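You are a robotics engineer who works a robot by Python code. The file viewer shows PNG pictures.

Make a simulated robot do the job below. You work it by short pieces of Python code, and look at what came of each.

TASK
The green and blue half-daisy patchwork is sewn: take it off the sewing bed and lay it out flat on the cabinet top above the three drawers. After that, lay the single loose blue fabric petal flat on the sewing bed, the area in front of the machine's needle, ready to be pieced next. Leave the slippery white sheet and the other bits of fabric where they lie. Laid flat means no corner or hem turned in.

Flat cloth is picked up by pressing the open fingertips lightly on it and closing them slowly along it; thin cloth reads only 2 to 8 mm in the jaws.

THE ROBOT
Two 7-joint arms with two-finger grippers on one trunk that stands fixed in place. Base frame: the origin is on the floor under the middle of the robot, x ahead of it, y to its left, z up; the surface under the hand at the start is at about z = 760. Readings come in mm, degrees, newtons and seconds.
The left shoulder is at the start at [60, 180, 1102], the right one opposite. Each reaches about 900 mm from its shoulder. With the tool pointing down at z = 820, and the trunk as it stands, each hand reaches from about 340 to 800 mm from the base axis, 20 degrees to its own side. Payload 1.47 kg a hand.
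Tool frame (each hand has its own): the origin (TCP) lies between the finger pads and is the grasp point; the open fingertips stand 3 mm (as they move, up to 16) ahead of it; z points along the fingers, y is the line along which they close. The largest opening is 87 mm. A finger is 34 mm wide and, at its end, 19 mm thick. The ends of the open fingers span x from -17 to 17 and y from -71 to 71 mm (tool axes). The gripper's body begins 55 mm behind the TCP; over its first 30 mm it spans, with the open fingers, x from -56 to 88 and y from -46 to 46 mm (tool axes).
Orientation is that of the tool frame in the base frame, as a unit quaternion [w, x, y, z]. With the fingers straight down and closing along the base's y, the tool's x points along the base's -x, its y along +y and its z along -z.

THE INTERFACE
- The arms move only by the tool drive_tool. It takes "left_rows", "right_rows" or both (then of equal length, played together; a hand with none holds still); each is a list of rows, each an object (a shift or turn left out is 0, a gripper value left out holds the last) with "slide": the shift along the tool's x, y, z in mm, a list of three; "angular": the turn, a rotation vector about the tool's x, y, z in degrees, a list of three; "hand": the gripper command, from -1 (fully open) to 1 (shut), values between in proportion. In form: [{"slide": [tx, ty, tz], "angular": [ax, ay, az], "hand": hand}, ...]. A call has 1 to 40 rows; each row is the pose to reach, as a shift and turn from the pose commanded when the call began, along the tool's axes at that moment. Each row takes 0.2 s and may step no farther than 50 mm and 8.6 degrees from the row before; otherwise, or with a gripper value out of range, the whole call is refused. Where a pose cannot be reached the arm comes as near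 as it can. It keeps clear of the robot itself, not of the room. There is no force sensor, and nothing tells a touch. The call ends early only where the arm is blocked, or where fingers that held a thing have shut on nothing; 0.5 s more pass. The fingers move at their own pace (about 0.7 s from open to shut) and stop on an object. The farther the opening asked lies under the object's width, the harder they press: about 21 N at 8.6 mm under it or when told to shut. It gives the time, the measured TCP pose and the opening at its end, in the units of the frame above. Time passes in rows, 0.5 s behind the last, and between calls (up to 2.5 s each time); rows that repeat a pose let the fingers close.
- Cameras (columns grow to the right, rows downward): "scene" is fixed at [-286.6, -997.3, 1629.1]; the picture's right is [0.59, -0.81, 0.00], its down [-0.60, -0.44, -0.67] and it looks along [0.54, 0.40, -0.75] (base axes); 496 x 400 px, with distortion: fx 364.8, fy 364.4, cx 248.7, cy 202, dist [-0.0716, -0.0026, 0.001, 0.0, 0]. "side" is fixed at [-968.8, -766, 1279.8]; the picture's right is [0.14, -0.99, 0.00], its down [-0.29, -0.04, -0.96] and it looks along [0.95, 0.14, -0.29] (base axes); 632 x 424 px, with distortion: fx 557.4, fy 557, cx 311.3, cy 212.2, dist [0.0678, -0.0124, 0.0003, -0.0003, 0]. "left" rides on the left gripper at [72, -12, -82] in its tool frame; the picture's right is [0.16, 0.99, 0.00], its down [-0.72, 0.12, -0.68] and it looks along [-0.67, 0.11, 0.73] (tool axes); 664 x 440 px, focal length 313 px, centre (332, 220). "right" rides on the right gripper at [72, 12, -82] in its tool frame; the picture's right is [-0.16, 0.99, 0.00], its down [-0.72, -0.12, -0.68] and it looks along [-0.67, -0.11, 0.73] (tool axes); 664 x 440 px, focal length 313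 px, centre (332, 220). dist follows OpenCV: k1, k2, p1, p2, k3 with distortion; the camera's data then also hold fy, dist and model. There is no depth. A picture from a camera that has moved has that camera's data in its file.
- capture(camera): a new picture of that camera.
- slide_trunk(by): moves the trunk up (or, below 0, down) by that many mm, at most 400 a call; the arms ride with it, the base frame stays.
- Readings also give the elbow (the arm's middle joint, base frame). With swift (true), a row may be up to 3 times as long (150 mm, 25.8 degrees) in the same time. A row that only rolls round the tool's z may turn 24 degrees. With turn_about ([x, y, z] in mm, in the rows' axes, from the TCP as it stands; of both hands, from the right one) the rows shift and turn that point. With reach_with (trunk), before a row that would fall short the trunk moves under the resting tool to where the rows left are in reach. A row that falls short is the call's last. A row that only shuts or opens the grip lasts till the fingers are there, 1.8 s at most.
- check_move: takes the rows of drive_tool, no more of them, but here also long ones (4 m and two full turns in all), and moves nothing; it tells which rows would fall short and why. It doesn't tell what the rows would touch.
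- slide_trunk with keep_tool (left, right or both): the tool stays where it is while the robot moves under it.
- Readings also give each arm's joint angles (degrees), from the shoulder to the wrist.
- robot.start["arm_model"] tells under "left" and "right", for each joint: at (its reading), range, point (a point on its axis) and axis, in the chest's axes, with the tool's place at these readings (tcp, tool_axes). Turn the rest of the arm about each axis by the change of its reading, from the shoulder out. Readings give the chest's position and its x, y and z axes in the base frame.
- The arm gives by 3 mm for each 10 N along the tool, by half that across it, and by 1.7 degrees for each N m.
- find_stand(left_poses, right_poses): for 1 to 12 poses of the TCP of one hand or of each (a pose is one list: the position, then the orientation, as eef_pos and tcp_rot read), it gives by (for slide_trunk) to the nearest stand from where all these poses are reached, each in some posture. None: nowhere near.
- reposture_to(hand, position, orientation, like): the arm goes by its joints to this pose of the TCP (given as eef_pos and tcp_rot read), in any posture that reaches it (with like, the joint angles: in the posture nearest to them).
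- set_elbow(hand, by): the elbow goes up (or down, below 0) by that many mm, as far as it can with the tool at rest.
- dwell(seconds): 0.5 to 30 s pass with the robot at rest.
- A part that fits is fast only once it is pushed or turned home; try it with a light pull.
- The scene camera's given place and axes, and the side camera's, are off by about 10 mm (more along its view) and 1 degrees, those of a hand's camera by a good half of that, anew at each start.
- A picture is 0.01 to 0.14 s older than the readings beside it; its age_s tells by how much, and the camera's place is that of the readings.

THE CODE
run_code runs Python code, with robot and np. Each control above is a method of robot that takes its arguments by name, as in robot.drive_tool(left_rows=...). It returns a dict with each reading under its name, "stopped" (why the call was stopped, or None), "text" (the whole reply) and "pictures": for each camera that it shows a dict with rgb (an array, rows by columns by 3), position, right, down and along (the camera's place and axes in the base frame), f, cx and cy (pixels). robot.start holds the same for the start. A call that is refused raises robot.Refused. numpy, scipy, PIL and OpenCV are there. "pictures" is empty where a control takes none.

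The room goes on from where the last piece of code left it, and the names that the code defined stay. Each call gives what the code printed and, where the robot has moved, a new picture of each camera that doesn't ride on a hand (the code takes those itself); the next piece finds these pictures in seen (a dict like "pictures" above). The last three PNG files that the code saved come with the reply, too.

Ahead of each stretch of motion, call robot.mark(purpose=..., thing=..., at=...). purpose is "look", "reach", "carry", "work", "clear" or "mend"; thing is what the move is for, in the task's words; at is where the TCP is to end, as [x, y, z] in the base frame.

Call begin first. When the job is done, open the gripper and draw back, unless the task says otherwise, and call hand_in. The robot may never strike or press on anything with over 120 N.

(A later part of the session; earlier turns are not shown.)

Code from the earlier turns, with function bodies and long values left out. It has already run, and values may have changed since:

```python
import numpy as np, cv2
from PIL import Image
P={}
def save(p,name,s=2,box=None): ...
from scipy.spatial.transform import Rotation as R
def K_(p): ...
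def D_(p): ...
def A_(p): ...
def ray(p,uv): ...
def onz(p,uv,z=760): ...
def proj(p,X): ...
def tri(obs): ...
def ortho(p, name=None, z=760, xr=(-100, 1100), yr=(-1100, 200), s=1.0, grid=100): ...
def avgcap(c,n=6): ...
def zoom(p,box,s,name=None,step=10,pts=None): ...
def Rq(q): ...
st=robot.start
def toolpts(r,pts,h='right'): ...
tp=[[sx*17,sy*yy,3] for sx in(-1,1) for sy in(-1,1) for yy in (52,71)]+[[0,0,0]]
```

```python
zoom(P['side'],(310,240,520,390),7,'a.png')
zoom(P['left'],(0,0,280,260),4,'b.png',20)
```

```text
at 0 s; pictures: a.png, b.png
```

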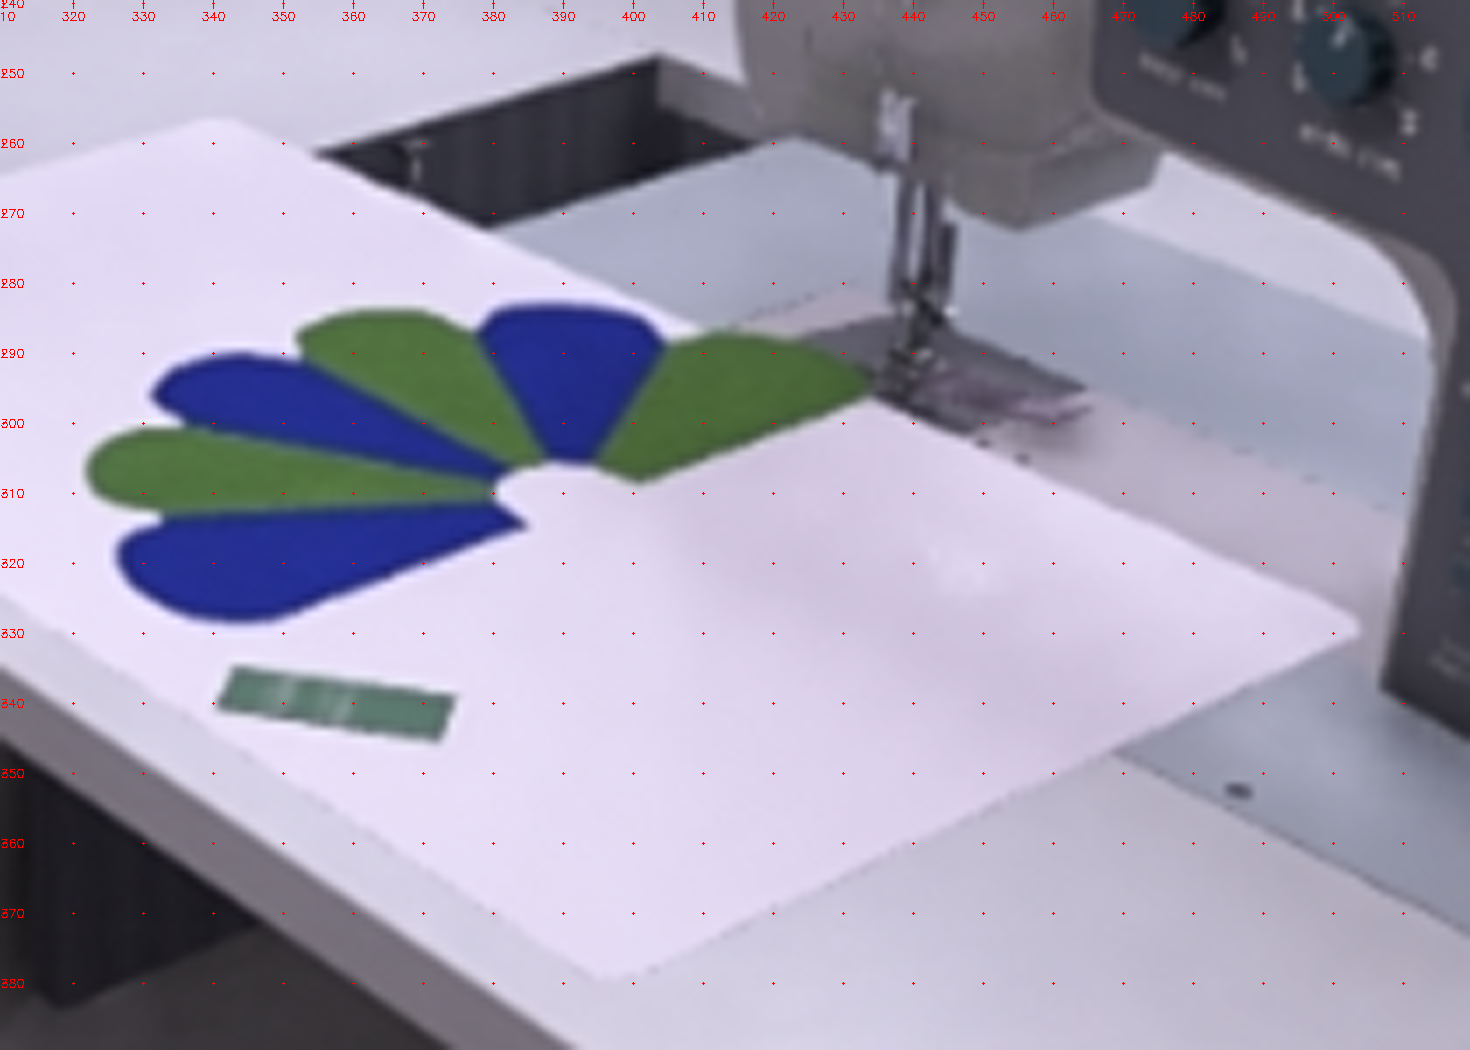

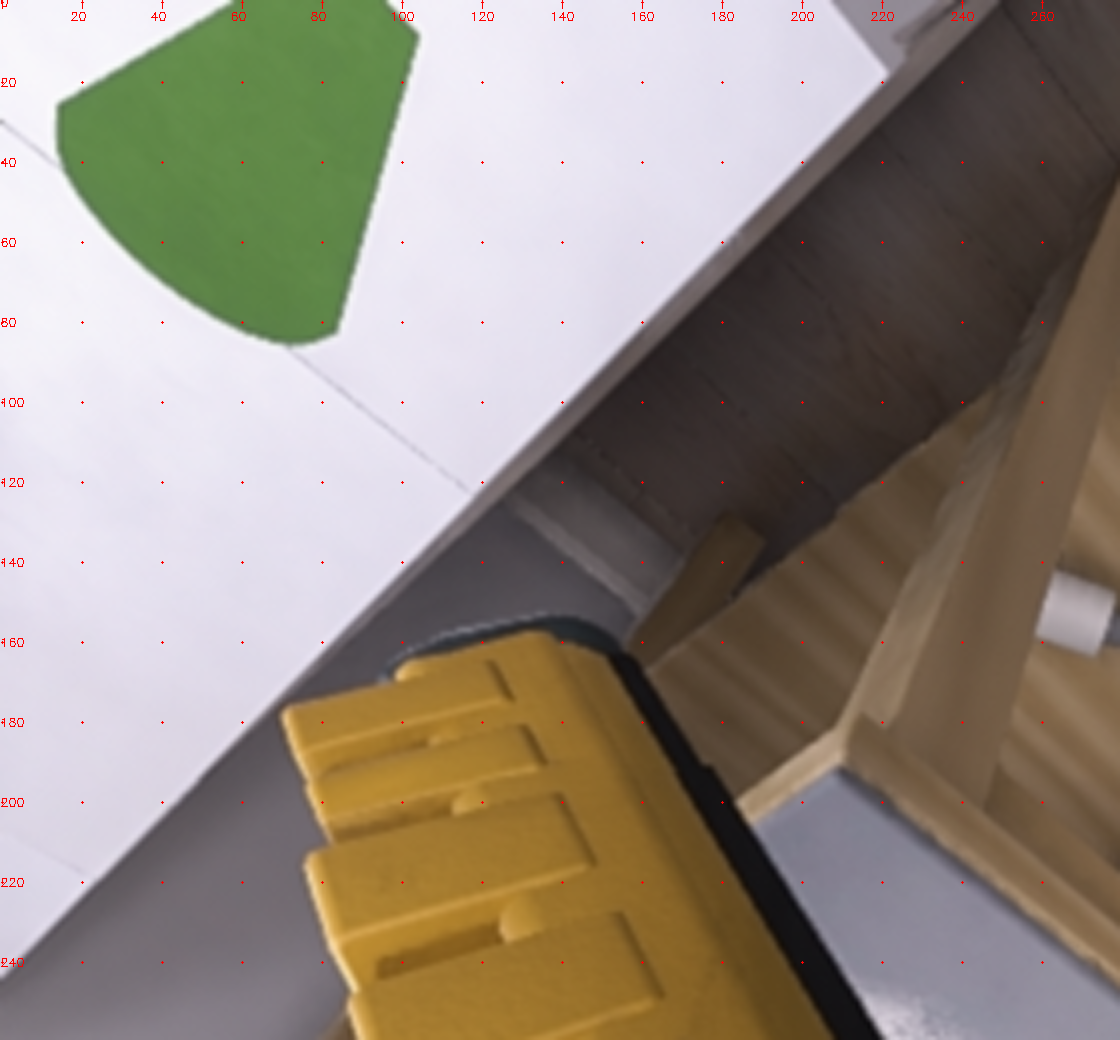

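```python
from scipy.optimize import least_squares
def zz(x0,y0,s): return lambda X,Y:(x0+X/s-.5,y0+Y/s-.5)
sa=zz(175,105,7);sb=zz(150,185,5);sc=zz(190,240,7);sd=zz(310,240,7);sl=zz(0,0,4);sr=zz(0,0,2)
VIEWS={'scene':('scene',P['scene']),'side':('side',P['side']),'left':('left',P['left']),'r0':('right',P['right'])}
OBS={
'cFL':{'scene':sa(76,211),'side':sb(36,249),'left':sl(889,75)},
'cBL':{'scene':sa(1364,63),'side':sb(1006,57),'r0':sr(603,617),'left':sl(-2,980)},
'hole':{'scene':sa(1262,783),'side':sb(1272,313),'r0':sr(145,210)},
'yel':{'scene':sa(1037,237),'side':sb(858,149),'r0':sr(624,461)},
'g1':{'scene':sa(1035,498),'side':sb(987,239),'r0':sr(446,307)},
'g2':{'scene':sa(1085,556),'side':sb(1044,255),'r0':sr(385,288)},
'g3':{'scene':sa(1287,493),'side':sb(1149,211),'r0':sr(367,399)},
'g4':{'scene':sa(1232,436),'side':sb(1092,197),'r0':sr(423,413)},
'gp1':{'scene':sa(254,279),'side':sb(248,252),'r0':sr(1094,69),'left':sl(420,35)},
'gp2':{'scene':sa(260,308),'side':sb(263,264),'r0':sr(1072,40)},
'gp3':{'r0':sr(903,158),'left':sl(58,104)},
'gp4':{'r0':sr(977,226),'left':sl(337,332)},
'bp1':{'scene':sa(207,601),'side':sb(377,387)},
'bp2':{'scene':sa(210,636),'side':sb(400,400)},
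't1':{'scene':sc(186,603),'side':sd(233,665)},
't2':{'scene':sc(136,650),'side':sd(216,710)},
't3':{'scene':sc(256,770),'side':sd(441,743)},
't4':{'scene':sc(308,717),'side':sd(458,696)},
'd0':{'scene':sc(525,516),'side':sd(529,525)},
'd6':{'scene':sc(647,495),'side':sd(641,484)},
'n1':{'scene':sc(277,384),'side':sd(163,518)},
'n2':{'scene':sc(380,263),'side':sd(187,426)},
'n3':{'scene':sc(526,204),'side':sd(304,360)},
'n4':{'scene':sc(684,219),'side':sd(474,332)},
'n5':{'scene':sc(823,301),'side':sd(667,344)},
}
# free 3D points (not on table) and known points
OBS3={'iron':{'scene':(634/3-.5,284/3-.5),'side':sb(134,22),'left':sl(839,768)}}
za=zz(110,0,7);zb=zz(230,60,10)
KNOWN=[('side',toolpts(st,[0,0,3]),np.mean([zb(233,714),zb(715,729)],0),1.0),
       ('scene',toolpts(st,[13,0,2]),np.mean([za(868,655),za(1135,762)],0),1.5),
       ('scene',toolpts(st,[13,0,2],'left'),np.mean([za(155,355),za(333,417)],0),1.5)]
CAMS=['scene','side','left','right']
def corr(p,d):
    q=dict(p);A=A_(p)
    U,_,Vt=np.linalg.svd(A);A=U@Vt
    q['position']=np.array(p['position'])+d[:3]@A
    A2=R.from_rotvec(np.radians(d[3:])).as_matrix()@A
    q['right'],q['down'],q['along']=A2
    return q
def bundle(zsig=3):
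    global CAL,ZT,LM
    names=list(OBS);n3=list(OBS3)
    x0=np.r_[np.zeros(24),760,np.concatenate([onz(VIEWS[list(OBS[n])[0]][1],list(OBS[n].values())[0])[0,:2] for n in names]),np.concatenate([tri([(VIEWS[v][1],uv) for v,uv in OBS3[n].items()])[0] for n in n3])]
    def res(x,show=False):
        cal={c:x[6*i:6*i+6] for i,c in enumerate(CAMS)}
        V={v:corr(p,cal[c]) for v,(c,p) in VIEWS.items()}
        r=[]
        for c in CAMS:
            k=1 if c in('scene','side') else .55
            r+=list(cal[c]/(k*np.array([7,7,12,.7,.7,.7])))
        r.append((x[24]-760)/zsig)
        for i,n in enumerate(names):
            X=[x[25+2*i],x[26+2*i],x[24]+(0 if n in('cFL','cBL','hole') else 1)]
            for v,uv in OBS[n].items():
                e=proj(V[v],X)[0]-uv;r+=list(e/(.5 if v in('scene','side') else .9))
                if show and np.abs(e).max()>1.2:print(n,v,e.round(1))
        o=25+2*len(names)
        for i,n in enumerate(n3):
            for v,uv in OBS3[n].items():
                e=proj(V[v],x[o+3*i:o+3*i+3])[0]-uv;r+=list(e/1.)
                if show:print(n,v,e.round(1),x[o+3*i:o+3*i+3].round(0))
        for v,X,uv,s in KNOWN:
            e=proj(V[v],X)[0]-uv;r+=list(e/s)
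            if show:print('known',v,e.round(1))
        return np.array(r)
    s=least_squares(res,x0,loss='soft_l1',f_scale=2);res(s.x,True)
    cov=np.linalg.inv(s.jac.T@s.jac)
    CAL={c:s.x[6*i:6*i+6] for i,c in enumerate(CAMS)};ZT=s.x[24]
    LM={n:s.x[25+2*i:27+2*i] for i,n in enumerate(names)}
    print({c:v.round(2) for c,v in CAL.items()},'ZT',ZT,np.sqrt(cov[24,24]),'cost',s.cost)
    print({n:v.round(0) for n,v in LM.items()}, np.sqrt(np.diag(cov))[25:25+2*len(names)].max())
bundle()
O=LM['cFL'];ev=LM['cBL']-O;print(np.linalg.norm(ev));ev/=np.linalg.norm(ev);eu=np.array([ev[1],-ev[0]]);print(O,eu,ev,np.degrees(np.arctan2(ev[1],ev[0])))
def T(u,v,z=760): return np.r_[O+u*eu+v*ev,z]
def UV(X): X=np.atleast_2d(X)[:,:2]-O;return np.c_[X@eu,X@ev]
def tmap(p,cam,name=None,ur=(-50,1000),vr=(-50,780),s=1.4,grid=100,z=None,pts=None):
    q=corr(p,CAL[cam]);z=ZT+1 if z is None else z
    us=np.arange(ur[0],ur[1],1/s);vs=np.arange(vr[1],vr[0],-1/s)
    V,U=np.meshgrid(vs,us,indexing='ij')
    XY=O+U.reshape(-1,1)*eu+V.reshape(-1,1)*ev
    uv=proj(q,np.c_[XY,np.full(len(XY),z)]).astype(np.float32)
    im=cv2.remap(p['rgb'],uv[:,0].reshape(U.shape),uv[:,1].reshape(U.shape),cv2.INTER_CUBIC)
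    if grid:
        ov=im.copy()
        for v in range(int(np.ceil(vr[0]/grid)*grid),vr[1],grid):
            r=int((vr[1]-v)*s);cv2.line(ov,(0,r),(im.shape[1],r),(255,80,80),1);cv2.putText(ov,f'v{v}',(2,r-2),0,.5,(255,0,0),1)
        for u in range(int(np.ceil(ur[0]/grid)*grid),ur[1],grid):
            c=int((u-ur[0])*s);cv2.line(ov,(c,0),(c,im.shape[0]),(255,80,80),1);cv2.putText(ov,f'u{u}',(c+2,12),0,.5,(255,0,0),1)
        im=cv2.addWeighted(im,.4,ov,.6,0)
    if pts is not None:
        for u,v in pts: cv2.drawMarker(im,(int((u-ur[0])*s),int((vr[1]-v)*s)),(255,255,0),cv2.MARKER_CROSS,9,1)
    if name: Image.fromarray(im).save(name)
    return im
tmap(P['scene'],'scene','a.png');tmap(P['side'],'side','b.png')
print({n:UV(v)[0].round(0) for n,v in LM.items()})
```

```text
cBL left [-1.4 15.1]
gp3 r0 [-1.2 -0.4]
gp4 r0 [-1.5  0.4]
gp4 left [ 1.7 -1.2]
iron scene [ 0.1 -0.6] [ 632. -127.  859.]
iron side [ 0.5 -0.4] [ 632. -127.  859.]
iron left [ 0.2 -0.3] [ 632. -127.  859.]
known side [-0.5  0.2]
known scene [-1.3 -0.8]
known scene [-1.5  0.2]
{'scene': array([ 6.85, -2.76, 21.22,  0.05,  1.1 , -1.21]), 'side': array([-3.08,  6.42, -3.  , -0.49, -0.43,  0.08]), 'left': array([ 16.26, -15.76, -10.79,   2.37,   2.14,   0.34]), 'right': array([ 1.77,  3.69,  0.68,  0.13, -0.28, -0.33])} ZT 762.5254212906416 2.5294437714201443 cost 80.85358670996888
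{'cFL': array([ 473., -121.]), 'cBL': array([ 988., -640.]), 'hole': array([ 467., -821.]), 'yel': array([ 739., -564.]), 'g1': array([ 565., -658.]), 'g2': array([ 544., -694.]), 'g3': array([ 635., -753.]), 'g4': array([ 657., -716.]), 'gp1': array([ 481., -243.]), 'gp2': array([ 464., -260.]), 'gp3': array([ 512., -346.]), 'gp4': array([ 564., -294.]), 'bp1': array([ 288., -375.]), 'bp2': array([ 272., -392.]), 't1': array([ -39., -697.]), 't2': array([ -63., -694.]), 't3': array([ -71., -753.]), 't4': array([ -47., -756.]), 'd0': array([  55., -774.]), 'd6': array([  86., -806.]), 'n1': array([  45., -670.]), 'n2': array([ 107., -671.]), 'n3': array([ 160., -703.]), 'n4': array([ 189., -755.]), 'n5': array([ 189., -816.])} 8.575614480388356
731.7490263920308
[ 472.59212547 -121.23952086] [-0.70955194 -0.70465314] [ 0.70465314 -0.70955194] -45.19847130245755
{'cFL': array([0., 0.]), 'cBL': array([  0., 732.]), 'hole': array([497., 493.]), 'yel': array([123., 502.]), 'g1': array([313., 446.]), 'g2': array([353., 457.]), 'g3': array([330., 563.]), 'g4': array([288., 552.]), 'gp1': array([80., 92.]), 'gp2': array([104.,  92.]), 'gp3': array([131., 187.]), 'gp4': array([ 57., 187.]), 'bp1': array([310.,  51.]), 'bp2': array([332.,  51.]), 't1': array([769.,  48.]), 't2': array([784.,  29.]), 't3': array([831.,  65.]), 't4': array([816.,  85.]), 'd0': array([756., 169.]), 'd6': array([756., 214.]), 'n1': array([691.,  88.]), 'n2': array([647., 133.]), 'n3': array([632., 192.]), 'n4': array([648., 250.]), 'n5': array([691., 293.])}
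at 0 s; pictures: a.png, b.png
```

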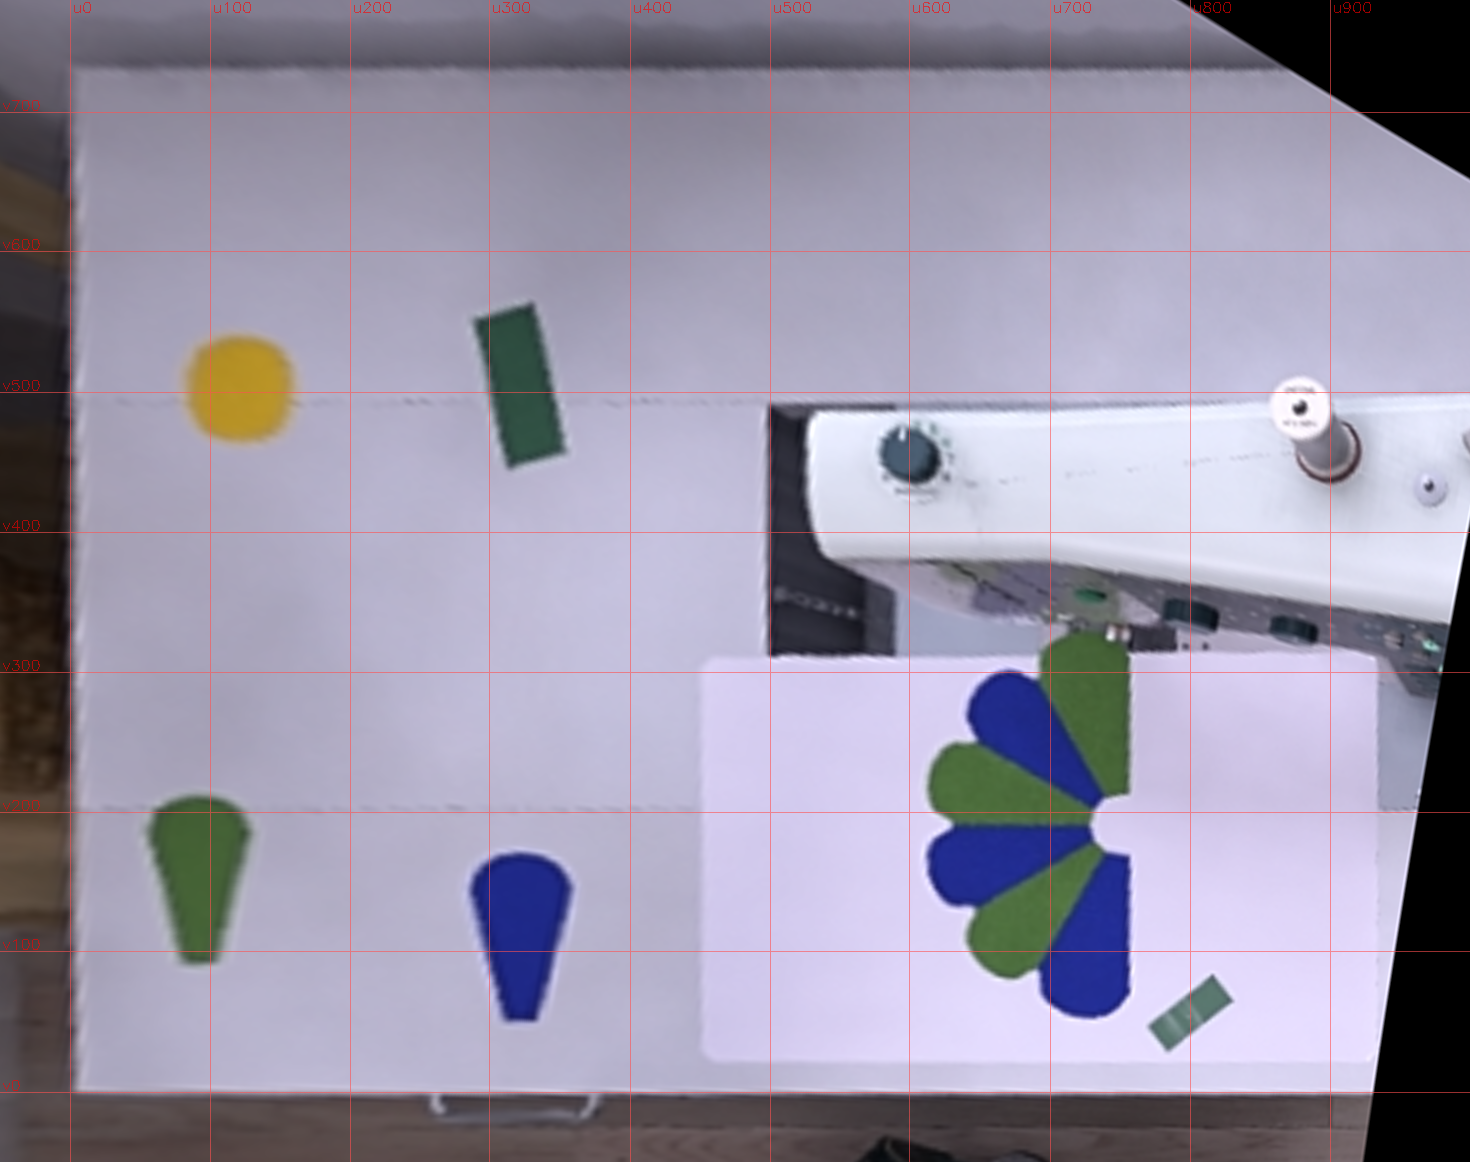

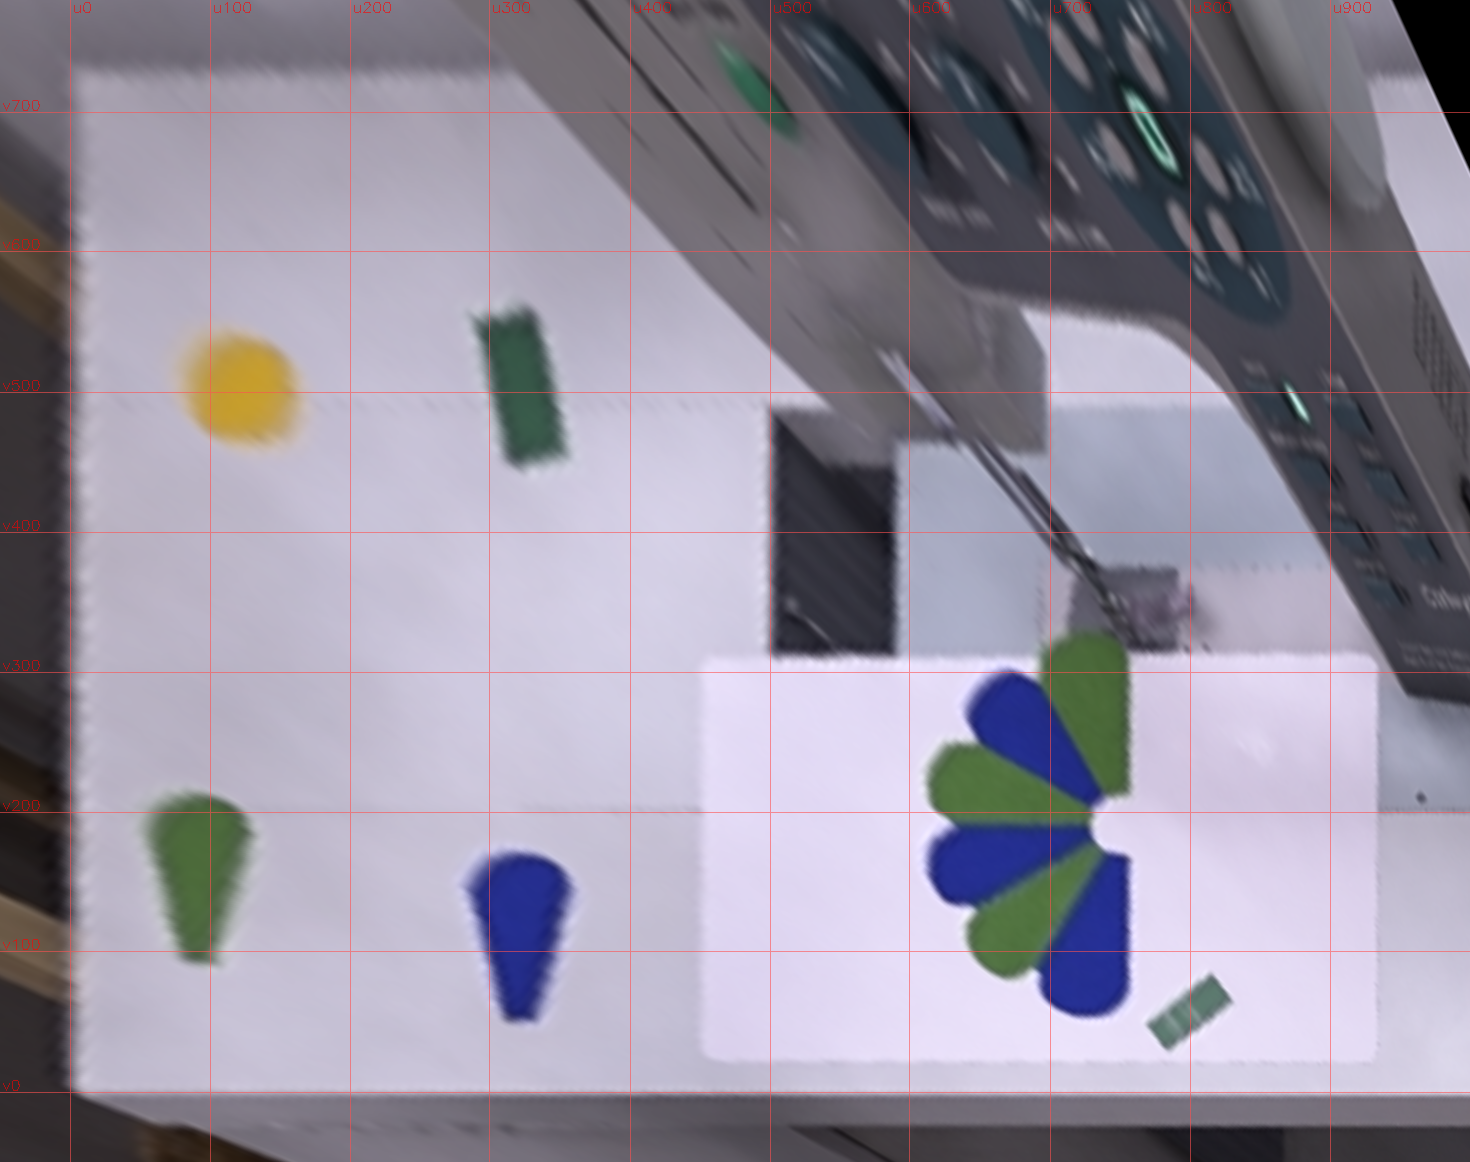

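```python
del OBS['cBL']['left']
bundle()
O=LM['cFL'];ev=LM['cBL']-O;ev/=np.linalg.norm(ev);eu=np.array([ev[1],-ev[0]]);print(O,eu,ev,np.degrees(np.arctan2(ev[1],ev[0])))
print({n:UV(v)[0].round(0) for n,v in LM.items()})
S=corr(P['scene'],CAL['scene']);D=corr(P['side'],CAL['side'])
def uvz(X): return np.r_[UV(X)[0],X[2]].round(0)
s3=zz(140,160,3)
for n,a,b in [('topknob',sc(1155,40),s3(938,75)),('greenbtn',sc(1007,363),s3(948,213)),('knob1',sc(1020,552),s3(1010,238)),('knob2',sc(1055,765),s3(1085,264)),('tension',sc(950,420),s3(893,295))]:
    X,e=tri([(S,a),(D,b)]);print(n,uvz(X),e)
def onv(p,uv,v):
    d=ray(p,uv)[0];o=p['position'];t=(v-(o[:2]-O)@ev)/(d[:2]@ev);return uvz(o+t*d)
print('drawer edges',onv(D,s3(68,300),15),onv(D,s3(322,500),15))
for v in (290,300,310): print('head left',v,onv(D,s3(830,100),v),onv(D,s3(828,250),v),onv(S,(966/3,790/3),v),onv(S,(975/3,700/3),v))
zoom(P['side'],(400,170,540,320),8,'a.png');zoom(P['scene'],(300,210,400,340),9,'b.png')
```

```text
iron scene [-0.2 -0.2] [ 630. -125.  856.]
iron side [0.2 0.1] [ 630. -125.  856.]
iron left [ 0. -0.] [ 630. -125.  856.]
known side [-0.4  0.1]
known scene [-0.7 -0.7]
known scene [-0.7 -0.2]
{'scene': array([ 2.66, -2.43, 14.95,  0.11,  0.9 , -1.02]), 'side': array([-2.61,  9.48, -9.06, -0.57, -0.43,  0.19]), 'left': array([ 1.71, -1.82, -8.77, -0.22, -0.04, -0.01]), 'right': array([ 3.52,  2.26, -1.24,  0.35, -0.24, -0.11])} ZT 761.2002884267148 2.2653129172028437 cost 12.913040429603816
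{'cFL': array([ 470., -122.]), 'cBL': array([ 996., -641.]), 'hole': array([ 468., -823.]), 'yel': array([ 742., -564.]), 'g1': array([ 567., -659.]), 'g2': array([ 545., -695.]), 'g3': array([ 638., -755.]), 'g4': array([ 660., -717.]), 'gp1': array([ 480., -242.]), 'gp2': array([ 463., -259.]), 'gp3': array([ 512., -343.]), 'gp4': array([ 564., -291.]), 'bp1': array([ 287., -376.]), 'bp2': array([ 271., -392.]), 't1': array([ -42., -698.]), 't2': array([ -66., -696.]), 't3': array([ -74., -755.]), 't4': array([ -49., -758.]), 'd0': array([  53., -776.]), 'd6': array([  84., -808.]), 'n1': array([  42., -672.]), 'n2': array([ 105., -673.]), 'n3': array([ 158., -704.]), 'n4': array([ 188., -757.]), 'n5': array([ 188., -818.])} 7.79782549801783
[ 469.86638933 -122.30707262] [-0.70252767 -0.71165643] [ 0.71165643 -0.70252767] -44.63015240606463
{'cFL': array([0., 0.]), 'cBL': array([ -0., 739.]), 'hole': array([499., 491.]), 'yel': array([123., 504.]), 'g1': array([314., 446.]), 'g2': array([355., 456.]), 'g3': array([332., 564.]), 'g4': array([290., 553.]), 'gp1': array([78., 91.]), 'gp2': array([102.,  91.]), 'gp3': array([127., 185.]), 'gp4': array([ 54., 185.]), 'bp1': array([309.,  48.]), 'bp2': array([332.,  48.]), 't1': array([770.,  40.]), 't2': array([784.,  22.]), 't3': array([832.,  57.]), 't4': array([817.,  77.]), 'd0': array([758., 162.]), 'd6': array([758., 207.]), 'n1': array([691.,  81.]), 'n2': array([648., 127.]), 'n3': array([633., 187.]), 'n4': array([650., 245.]), 'n5': array([693., 288.])}
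topknob [ 754.  348. 1004.] [array([-0.1, -0.1]), array([0.1, 0. ])]
greenbtn [810. 297. 928.] [array([-0., -0.]), array([0., 0.])]
knob1 [869. 282. 929.] [array([0.2, 0.2]), array([-0.3, -0.1])]
knob2 [930. 273. 932.] [array([0.2, 0.2]), array([-0.3, -0.1])]
tension [786. 290. 861.] [array([-2.8, -2.8]), array([4.1, 1.3])]
drawer edges [-12.  15. 677.] [463.  15. 659.]
head left 290 [708. 290. 985.] [715. 290. 876.] [746. 290. 939.] [ 729.  290. 1025.]
head left 300 [700. 300. 982.] [706. 300. 871.] [727. 300. 906.] [709. 300. 996.]
head left 310 [691. 310. 979.] [697. 310. 867.] [708. 310. 873.] [690. 310. 968.]
at 0 s; pictures: a.png, b.png
```

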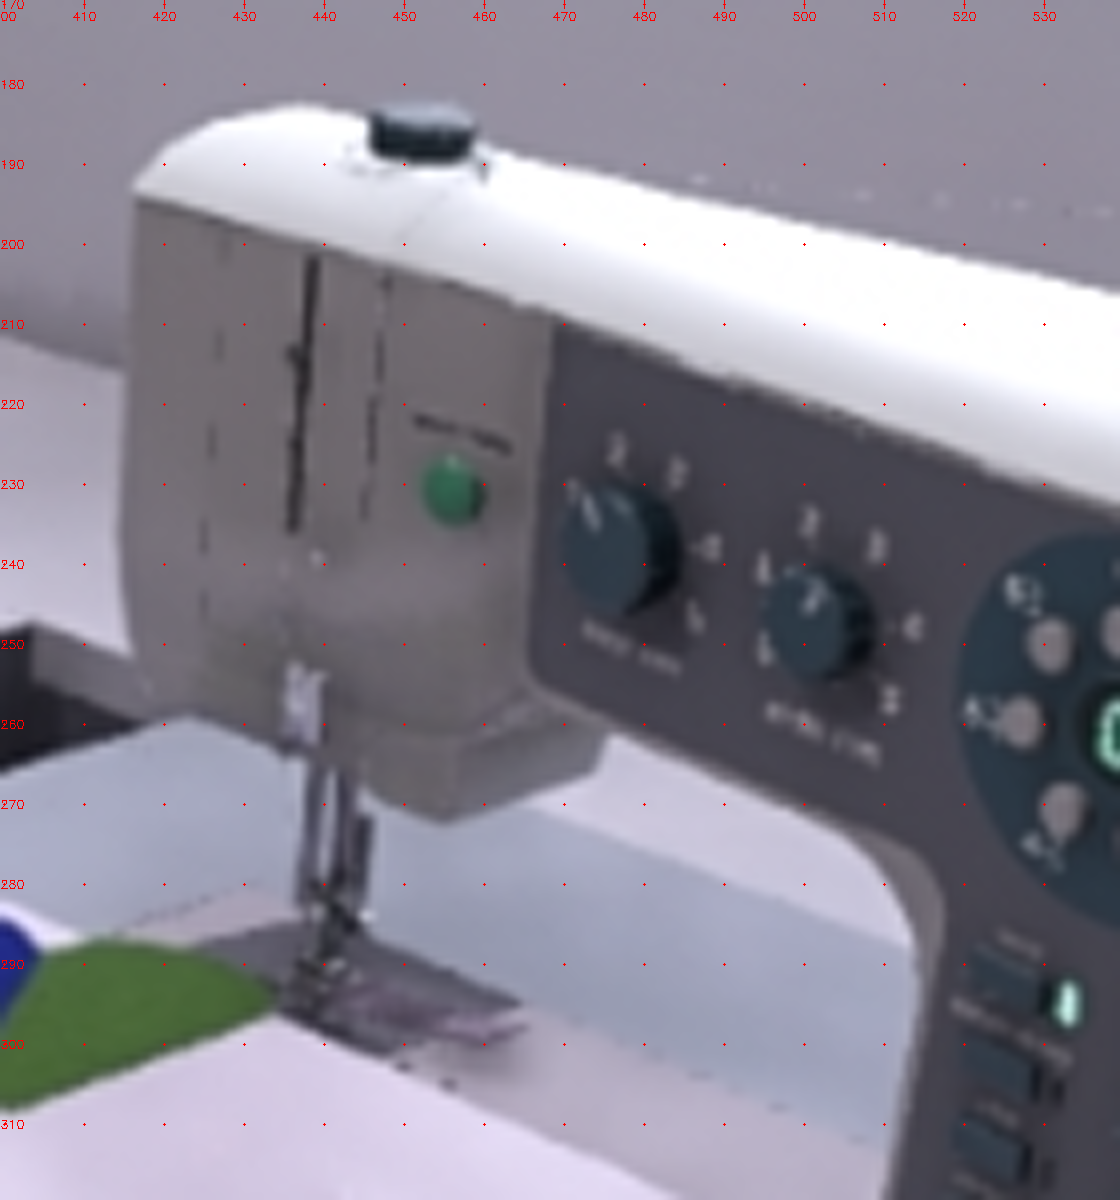

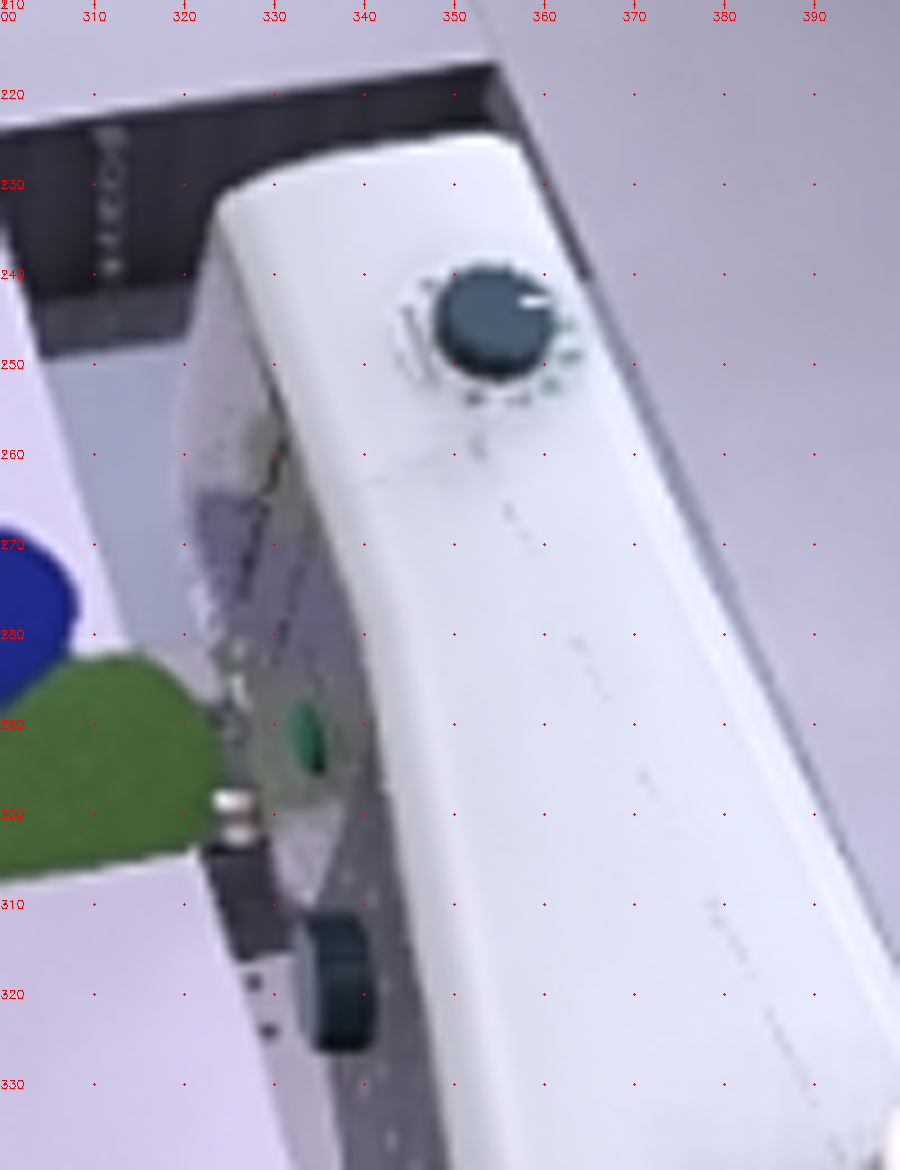

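```python
from scipy.optimize import minimize
from scipy.interpolate import CubicSpline
def masks(im):
    f=im.astype(float);r,g,b=f[...,0],f[...,1],f[...,2]
    return (b-r>55)&(b-g>55),(g-r>12)&(g>b-3),(r-b>50)
im=tmap(P['scene'],'scene',ur=(0,1000),vr=(0,700),s=1,grid=0)
mb,mg,my=masks(im);m=cv2.morphologyEx((mb|mg|my).astype(np.uint8),cv2.MORPH_CLOSE,np.ones((5,5)))
n,lab,stt,cen=cv2.connectedComponentsWithStats(m)
items={}
for i in range(1,n):
    if stt[i,4]>1000:
        rr,cc=np.nonzero(lab==i);pts=np.c_[cc,700-rr].astype(float);items[i]=pts
        print(i,stt[i,4],pts.mean(0).round(0),pts.min(0),pts.max(0))
daisy=max(items.values(),key=len);BASEMAP=im
def trail(p0,way,n=200):
    W=np.array([p0]+way,float);t=np.r_[0,np.cumsum(np.linalg.norm(np.diff(W,axis=0),axis=1))]
    path=CubicSpline(t,W,bc_type='natural')(np.linspace(0,t[-1],n))
    q=(daisy-p0)[::37];th=0;out=[]
    for i in range(n-1):
        c,s=np.cos(th),np.sin(th);r=q@np.array([[c,s],[-s,c]]);d=path[i+1]-path[i]
        w=minimize(lambda w:np.linalg.norm(d+w[0]/100*np.c_[-r[:,1],r[:,0]],axis=1).mean(),[0.]).x[0]/100
        th+=w;out.append((path[i+1],th))
    return out
def showtrail(p0,way,name):
    out=trail(np.array(p0,float),way);im=BASEMAP.copy();sw=np.zeros(im.shape[:2],np.uint8)
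    for k,(p,th) in enumerate(out):
        c,s=np.cos(th),np.sin(th);r=(daisy-p0)@np.array([[c,s],[-s,c]])+p
        mm=np.zeros_like(sw);mm[np.clip(700-r[:,1],0,699).astype(int),r[:,0].astype(int)]=1;mm=cv2.morphologyEx(mm,cv2.MORPH_CLOSE,np.ones((3,3)));sw|=mm
        if k%66==0 and k: cv2.drawContours(im,cv2.findContours(mm,0,1)[0],-1,(0,0,0),1)
        cv2.circle(im,(int(p[0]),int(700-p[1])),1,(255,0,0),-1)
    im[sw>0]=(im[sw>0]*.75+np.array([60,60,0])).clip(0,255)
    Image.fromarray(im).save(name);print(name,np.degrees([o[1] for o in out[::22]]).round(0))
showtrail((650,222),[(540,205),(430,250),(330,335),(185,350)],'a.png')
showtrail((665,238),[(550,215),(430,260),(330,345),(185,350)],'b.png')
showtrail((678,262),[(560,225),(430,270),(330,350),(175,350)],'c.png')
```

```text
1 4353 [323. 505.] [293. 450.] [352. 560.]
2 4851 [122. 504.] [ 84. 466.] [160. 542.]
4 29773 [696. 185.] [613.  46.] [759. 324.]
7 5841 [ 91. 159.] [57. 92.] [126. 211.]
8 6070 [321. 116.] [286.  48.] [357. 168.]
9 1023 [802.  49.] [776.  26.] [827.  72.]
a.png [ 1. 19. 28. 26. 19. 10.  5.  9. 19. 28.]
b.png [ 1. 23. 38. 42. 38. 31. 26. 30. 40. 50.]
c.png [ 1. 23. 43. 52. 52. 47. 43. 47. 58. 68.]
at 0 s; pictures: a.png, b.png, c.png
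```

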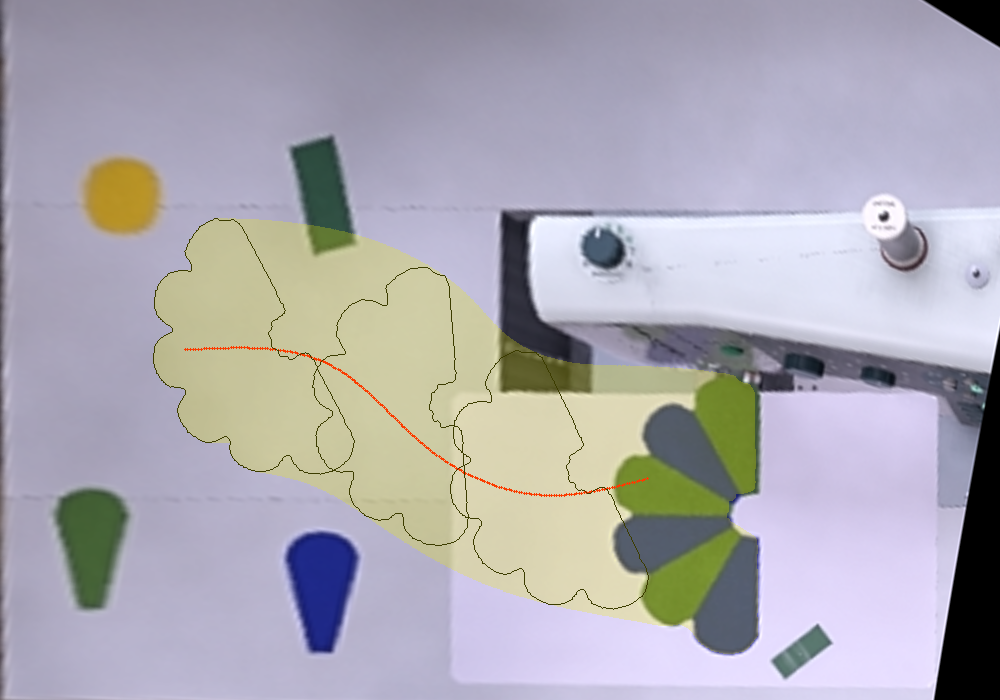

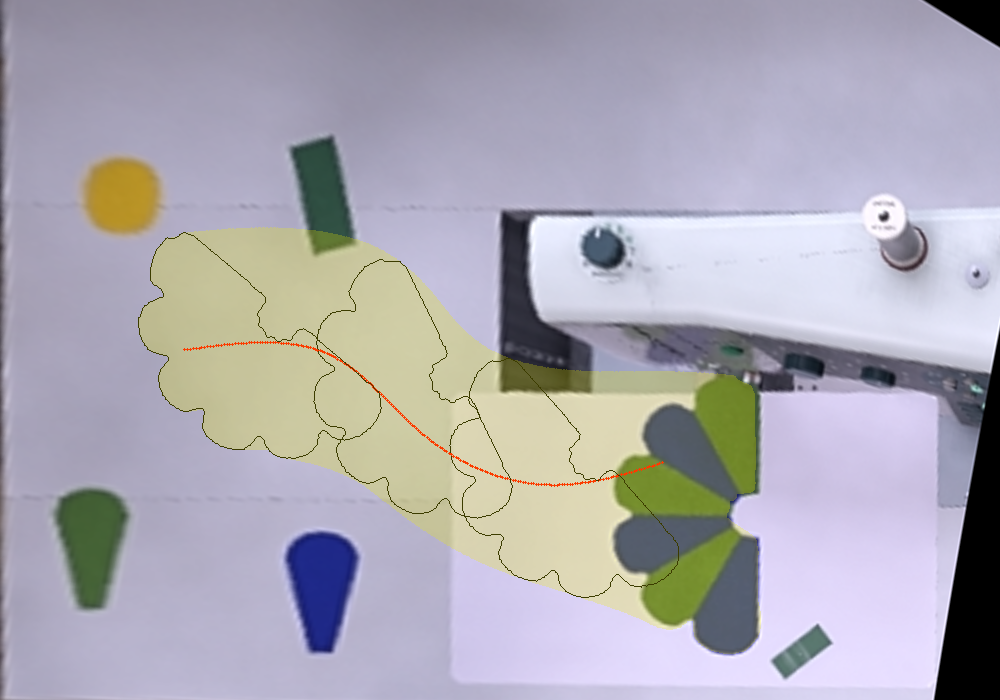

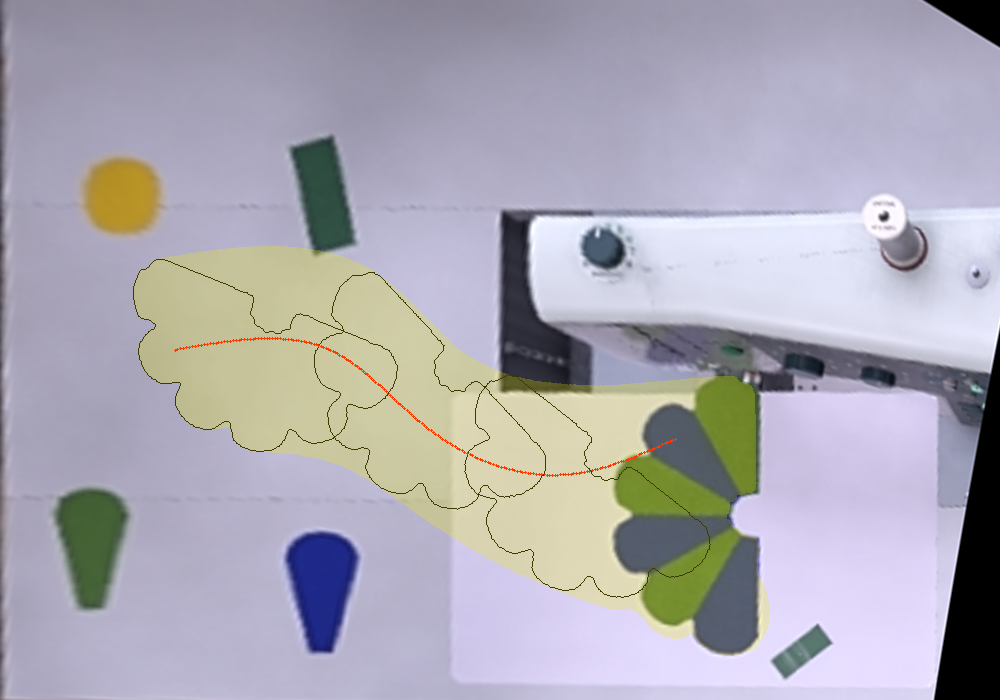

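```python
showtrail((650,218),[(540,168),(430,205),(320,285),(175,312)],'a.png')
from scipy.spatial.transform import Slerp
def ori(ang):
    # tool pointing down, tool y along direction ang (deg) in the table's u,v plane
    a=np.radians(ang);y=np.r_[np.cos(a)*eu+np.sin(a)*ev,0];z=np.array([0,0,-1.]);return R.from_matrix(np.c_[np.cross(y,z),y,z])
CMD={'p':np.array([425.7,-482.4,1074.3]),'R':Rq([0,0,1,0]),'h':-1.0}
def rows_of(poses):
    Ri=CMD['R'].inv()
    return [{'slide':[float(x) for x in Ri.apply(p-CMD['p'])],'angular':[float(x) for x in np.degrees((Ri*r).as_rotvec())],'hand':float(h)} for p,r,h in poses]
def go(poses):
    global last
    r=robot.drive_tool(right_rows=rows_of(poses));last=r
    CMD['p'],CMD['R'],CMD['h']=np.array(poses[-1][0],float),poses[-1][1],poses[-1][2]
    print('stopped',r['stopped'],'clock',r['clock'],'cmd',CMD['p'].round(1),'read',r['right_eef_pos'],'uv',UV(np.array(r['right_eef_pos']))[0].round(1),'rot err',np.degrees((CMD['R'].inv()*Rq(r['right_tcp_rot'])).as_rotvec()).round(2),'w',r['right_grip_width'],'q',r['right_joint angles'],'chest',r['chest position'])
    if r['stopped']: print(r['text'])
    return r
def ease(n): t=np.arange(1,n+1)/n;return t*t*(3-2*t)
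def line(p1,r1,h1,n,via=None,frm=None):
    p0,r0,h0=frm if frm is not None else (CMD['p'],CMD['R'],CMD['h'])
    sl_=Slerp([0,1],R.concatenate([r0,r1]));out=[]
    C=[p0]+([] if via is None else list(via))+[p1]
    for s in ease(n):
        B=[np.array(c,float) for c in C]
        while len(B)>1: B=[a*(1-s)+b*s for a,b in zip(B,B[1:])]
        out.append((B[0],sl_(min(s,1)),h0+(h1-h0)*s))
    return out
ps=line(T(600,195,900),ori(170),0.2,13)
print(robot.check_move(right_rows=rows_of(ps+[(T(650,218,776),ori(165),0.2),(T(540,168,780),ori(200),1),(T(320,285,780),ori(175),1),(T(175,312,780),ori(195),1),(T(320,135,780),ori(270),1),(T(745,200,780),ori(90),1)]))['text'])
robot.mark(purpose='reach',thing='green and blue half-daisy patchwork',at=[float(x) for x in T(650,218,777)])
go(ps)
P['r1']=avgcap('right',4);r1=last
zoom(P['r1'],(0,0,664,440),2,'b.png',50)
```

```text
a.png [ 1. 23. 35. 31. 22. 12.  6.  8. 15. 22.]
every row is in reach
stopped None clock 3.1 cmd [ 187.1 -686.3  900. ] read [187.1, -686.0, 897.7] uv [599.8 194.8] rot err [0.15 0.05 0.14] w 37.6 q [62.5, 26.6, -16.8, 96.7, 4.3, 38.2, -24.5] chest [28.8, 0.1, 1101.6]
at 3 s; pictures: scene, side, a.png, b.png
```

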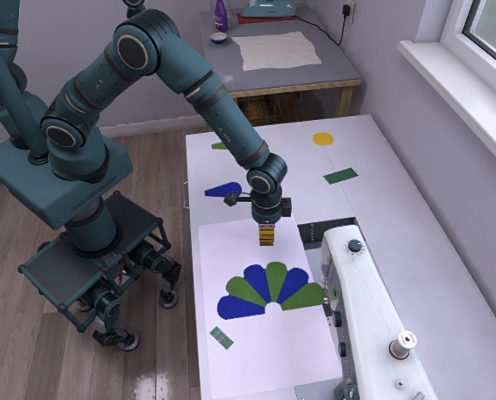

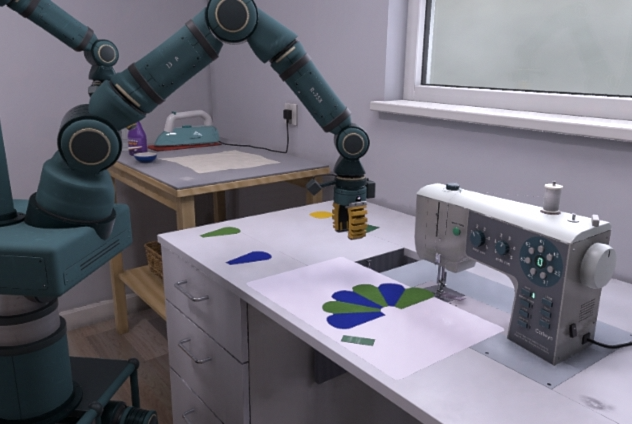

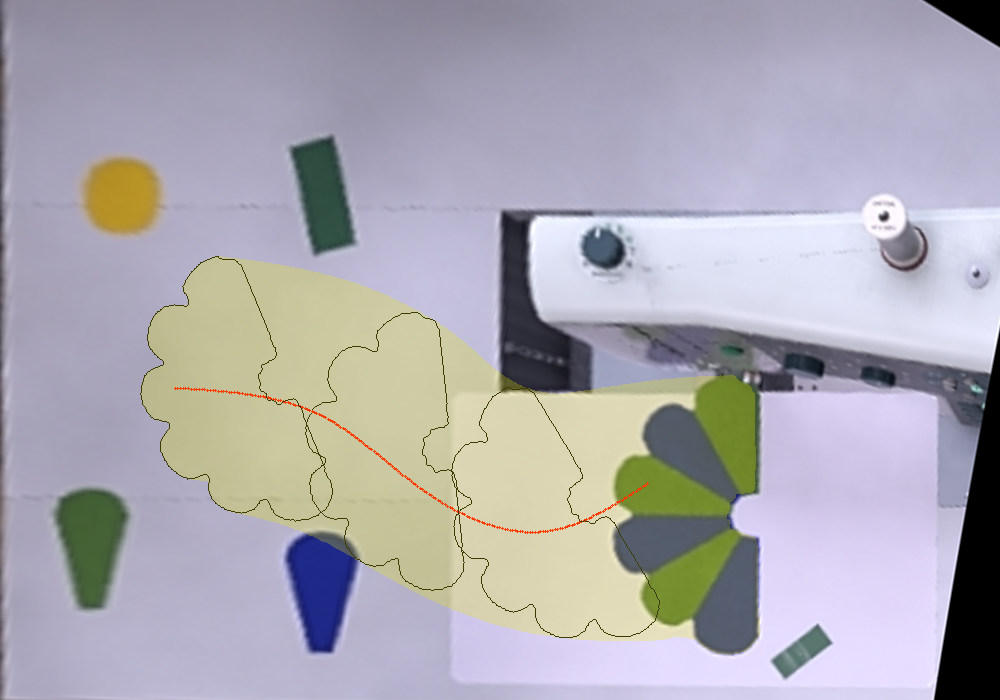

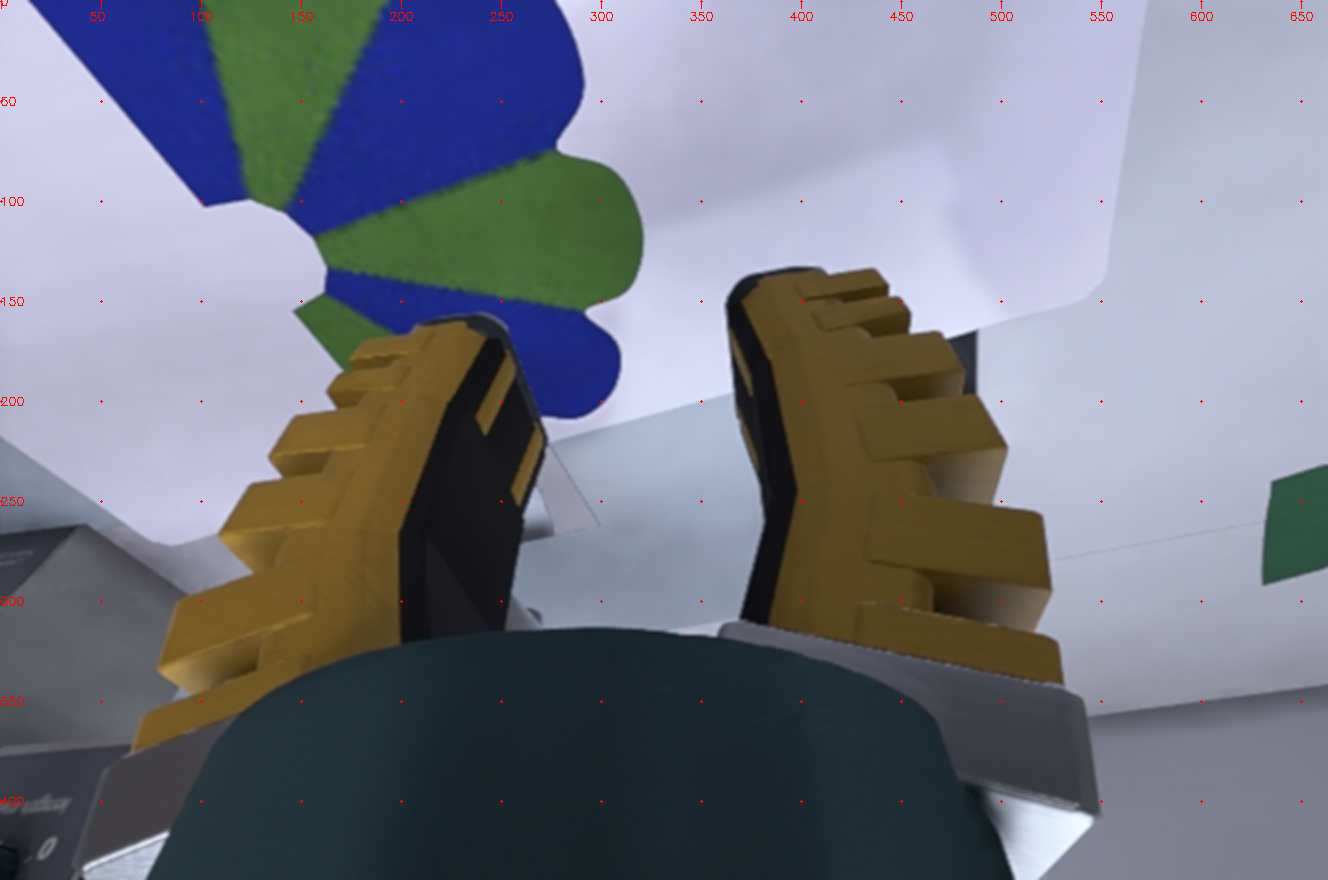

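```python
VIEWS['r1']=('right',P['r1'])
for n,uv in {'d0':sr(205,207),'d6':sr(292,311),'n3':sr(556,149),'n4':sr(584,311),'g2':sr(1271,482),'g3':sr(1262,586)}.items(): OBS[n]['r1']=uv
print(P['r1']['position'],toolpts(r1,[72,12,-82]),P['right']['position'],toolpts(st,[72,12,-82]))
bundle()
P['s1']=avgcap('scene');P['d1']=avgcap('side')
tp=[[sx*17,sy*yy,15] for sx in(-1,1) for sy in(-1,1) for yy in (22,32)]
zoom(P['d1'],(300,160,400,260),10,'a.png',pts=proj(corr(P['d1'],CAL['side']),toolpts(r1,tp)))
zoom(P['s1'],(215,170,315,270),10,'b.png',pts=proj(corr(P['s1'],CAL['scene']),toolpts(r1,tp)))
zoom(P['r1'],(180,90,480,290),4,'c.png',20,pts=proj(corr(P['r1'],CAL['right']),toolpts(r1,tp)))
```

```text
[ 154.2 -619.8  979.6] [ 155.58920058 -620.19482356  979.72894777] [ 354.  -469.9 1155.6] [ 354.21228838 -471.24418771 1156.15581229]
iron scene [-0.2 -0.2] [ 633. -124.  856.]
iron side [0.2 0.1] [ 633. -124.  856.]
iron left [ 0. -0.] [ 633. -124.  856.]
known side [ 0.2 -0.1]
known scene [-0.6 -0.5]
known scene [-1.   0.1]
{'scene': array([ 2.19, -3.26, 19.57,  0.05,  0.9 , -1.07]), 'side': array([-4.75,  9.17, -4.09, -0.57, -0.45,  0.14]), 'left': array([ 2.5 , -0.73, -6.72, -0.13, -0.06,  0.01]), 'right': array([ 4.19,  3.74,  1.08,  0.29, -0.35, -0.29])} ZT 760.9553852018142 2.0080746724419534 cost 15.226278896721308
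{'cFL': array([ 472., -121.]), 'cBL': array([ 996., -639.]), 'hole': array([ 470., -820.]), 'yel': array([ 744., -562.]), 'g1': array([ 568., -657.]), 'g2': array([ 547., -693.]), 'g3': array([ 639., -752.]), 'g4': array([ 661., -715.]), 'gp1': array([ 483., -241.]), 'gp2': array([ 466., -257.]), 'gp3': array([ 515., -341.]), 'gp4': array([ 566., -289.]), 'bp1': array([ 289., -374.]), 'bp2': array([ 273., -390.]), 't1': array([ -40., -696.]), 't2': array([ -63., -693.]), 't3': array([ -71., -752.]), 't4': array([ -47., -755.]), 'd0': array([  55., -773.]), 'd6': array([  86., -805.]), 'n1': array([  45., -669.]), 'n2': array([ 107., -670.]), 'n3': array([ 160., -701.]), 'n4': array([ 191., -754.]), 'n5': array([ 190., -816.])} 6.65231455374277
at 3 s; pictures: a.png, b.png, c.png
```

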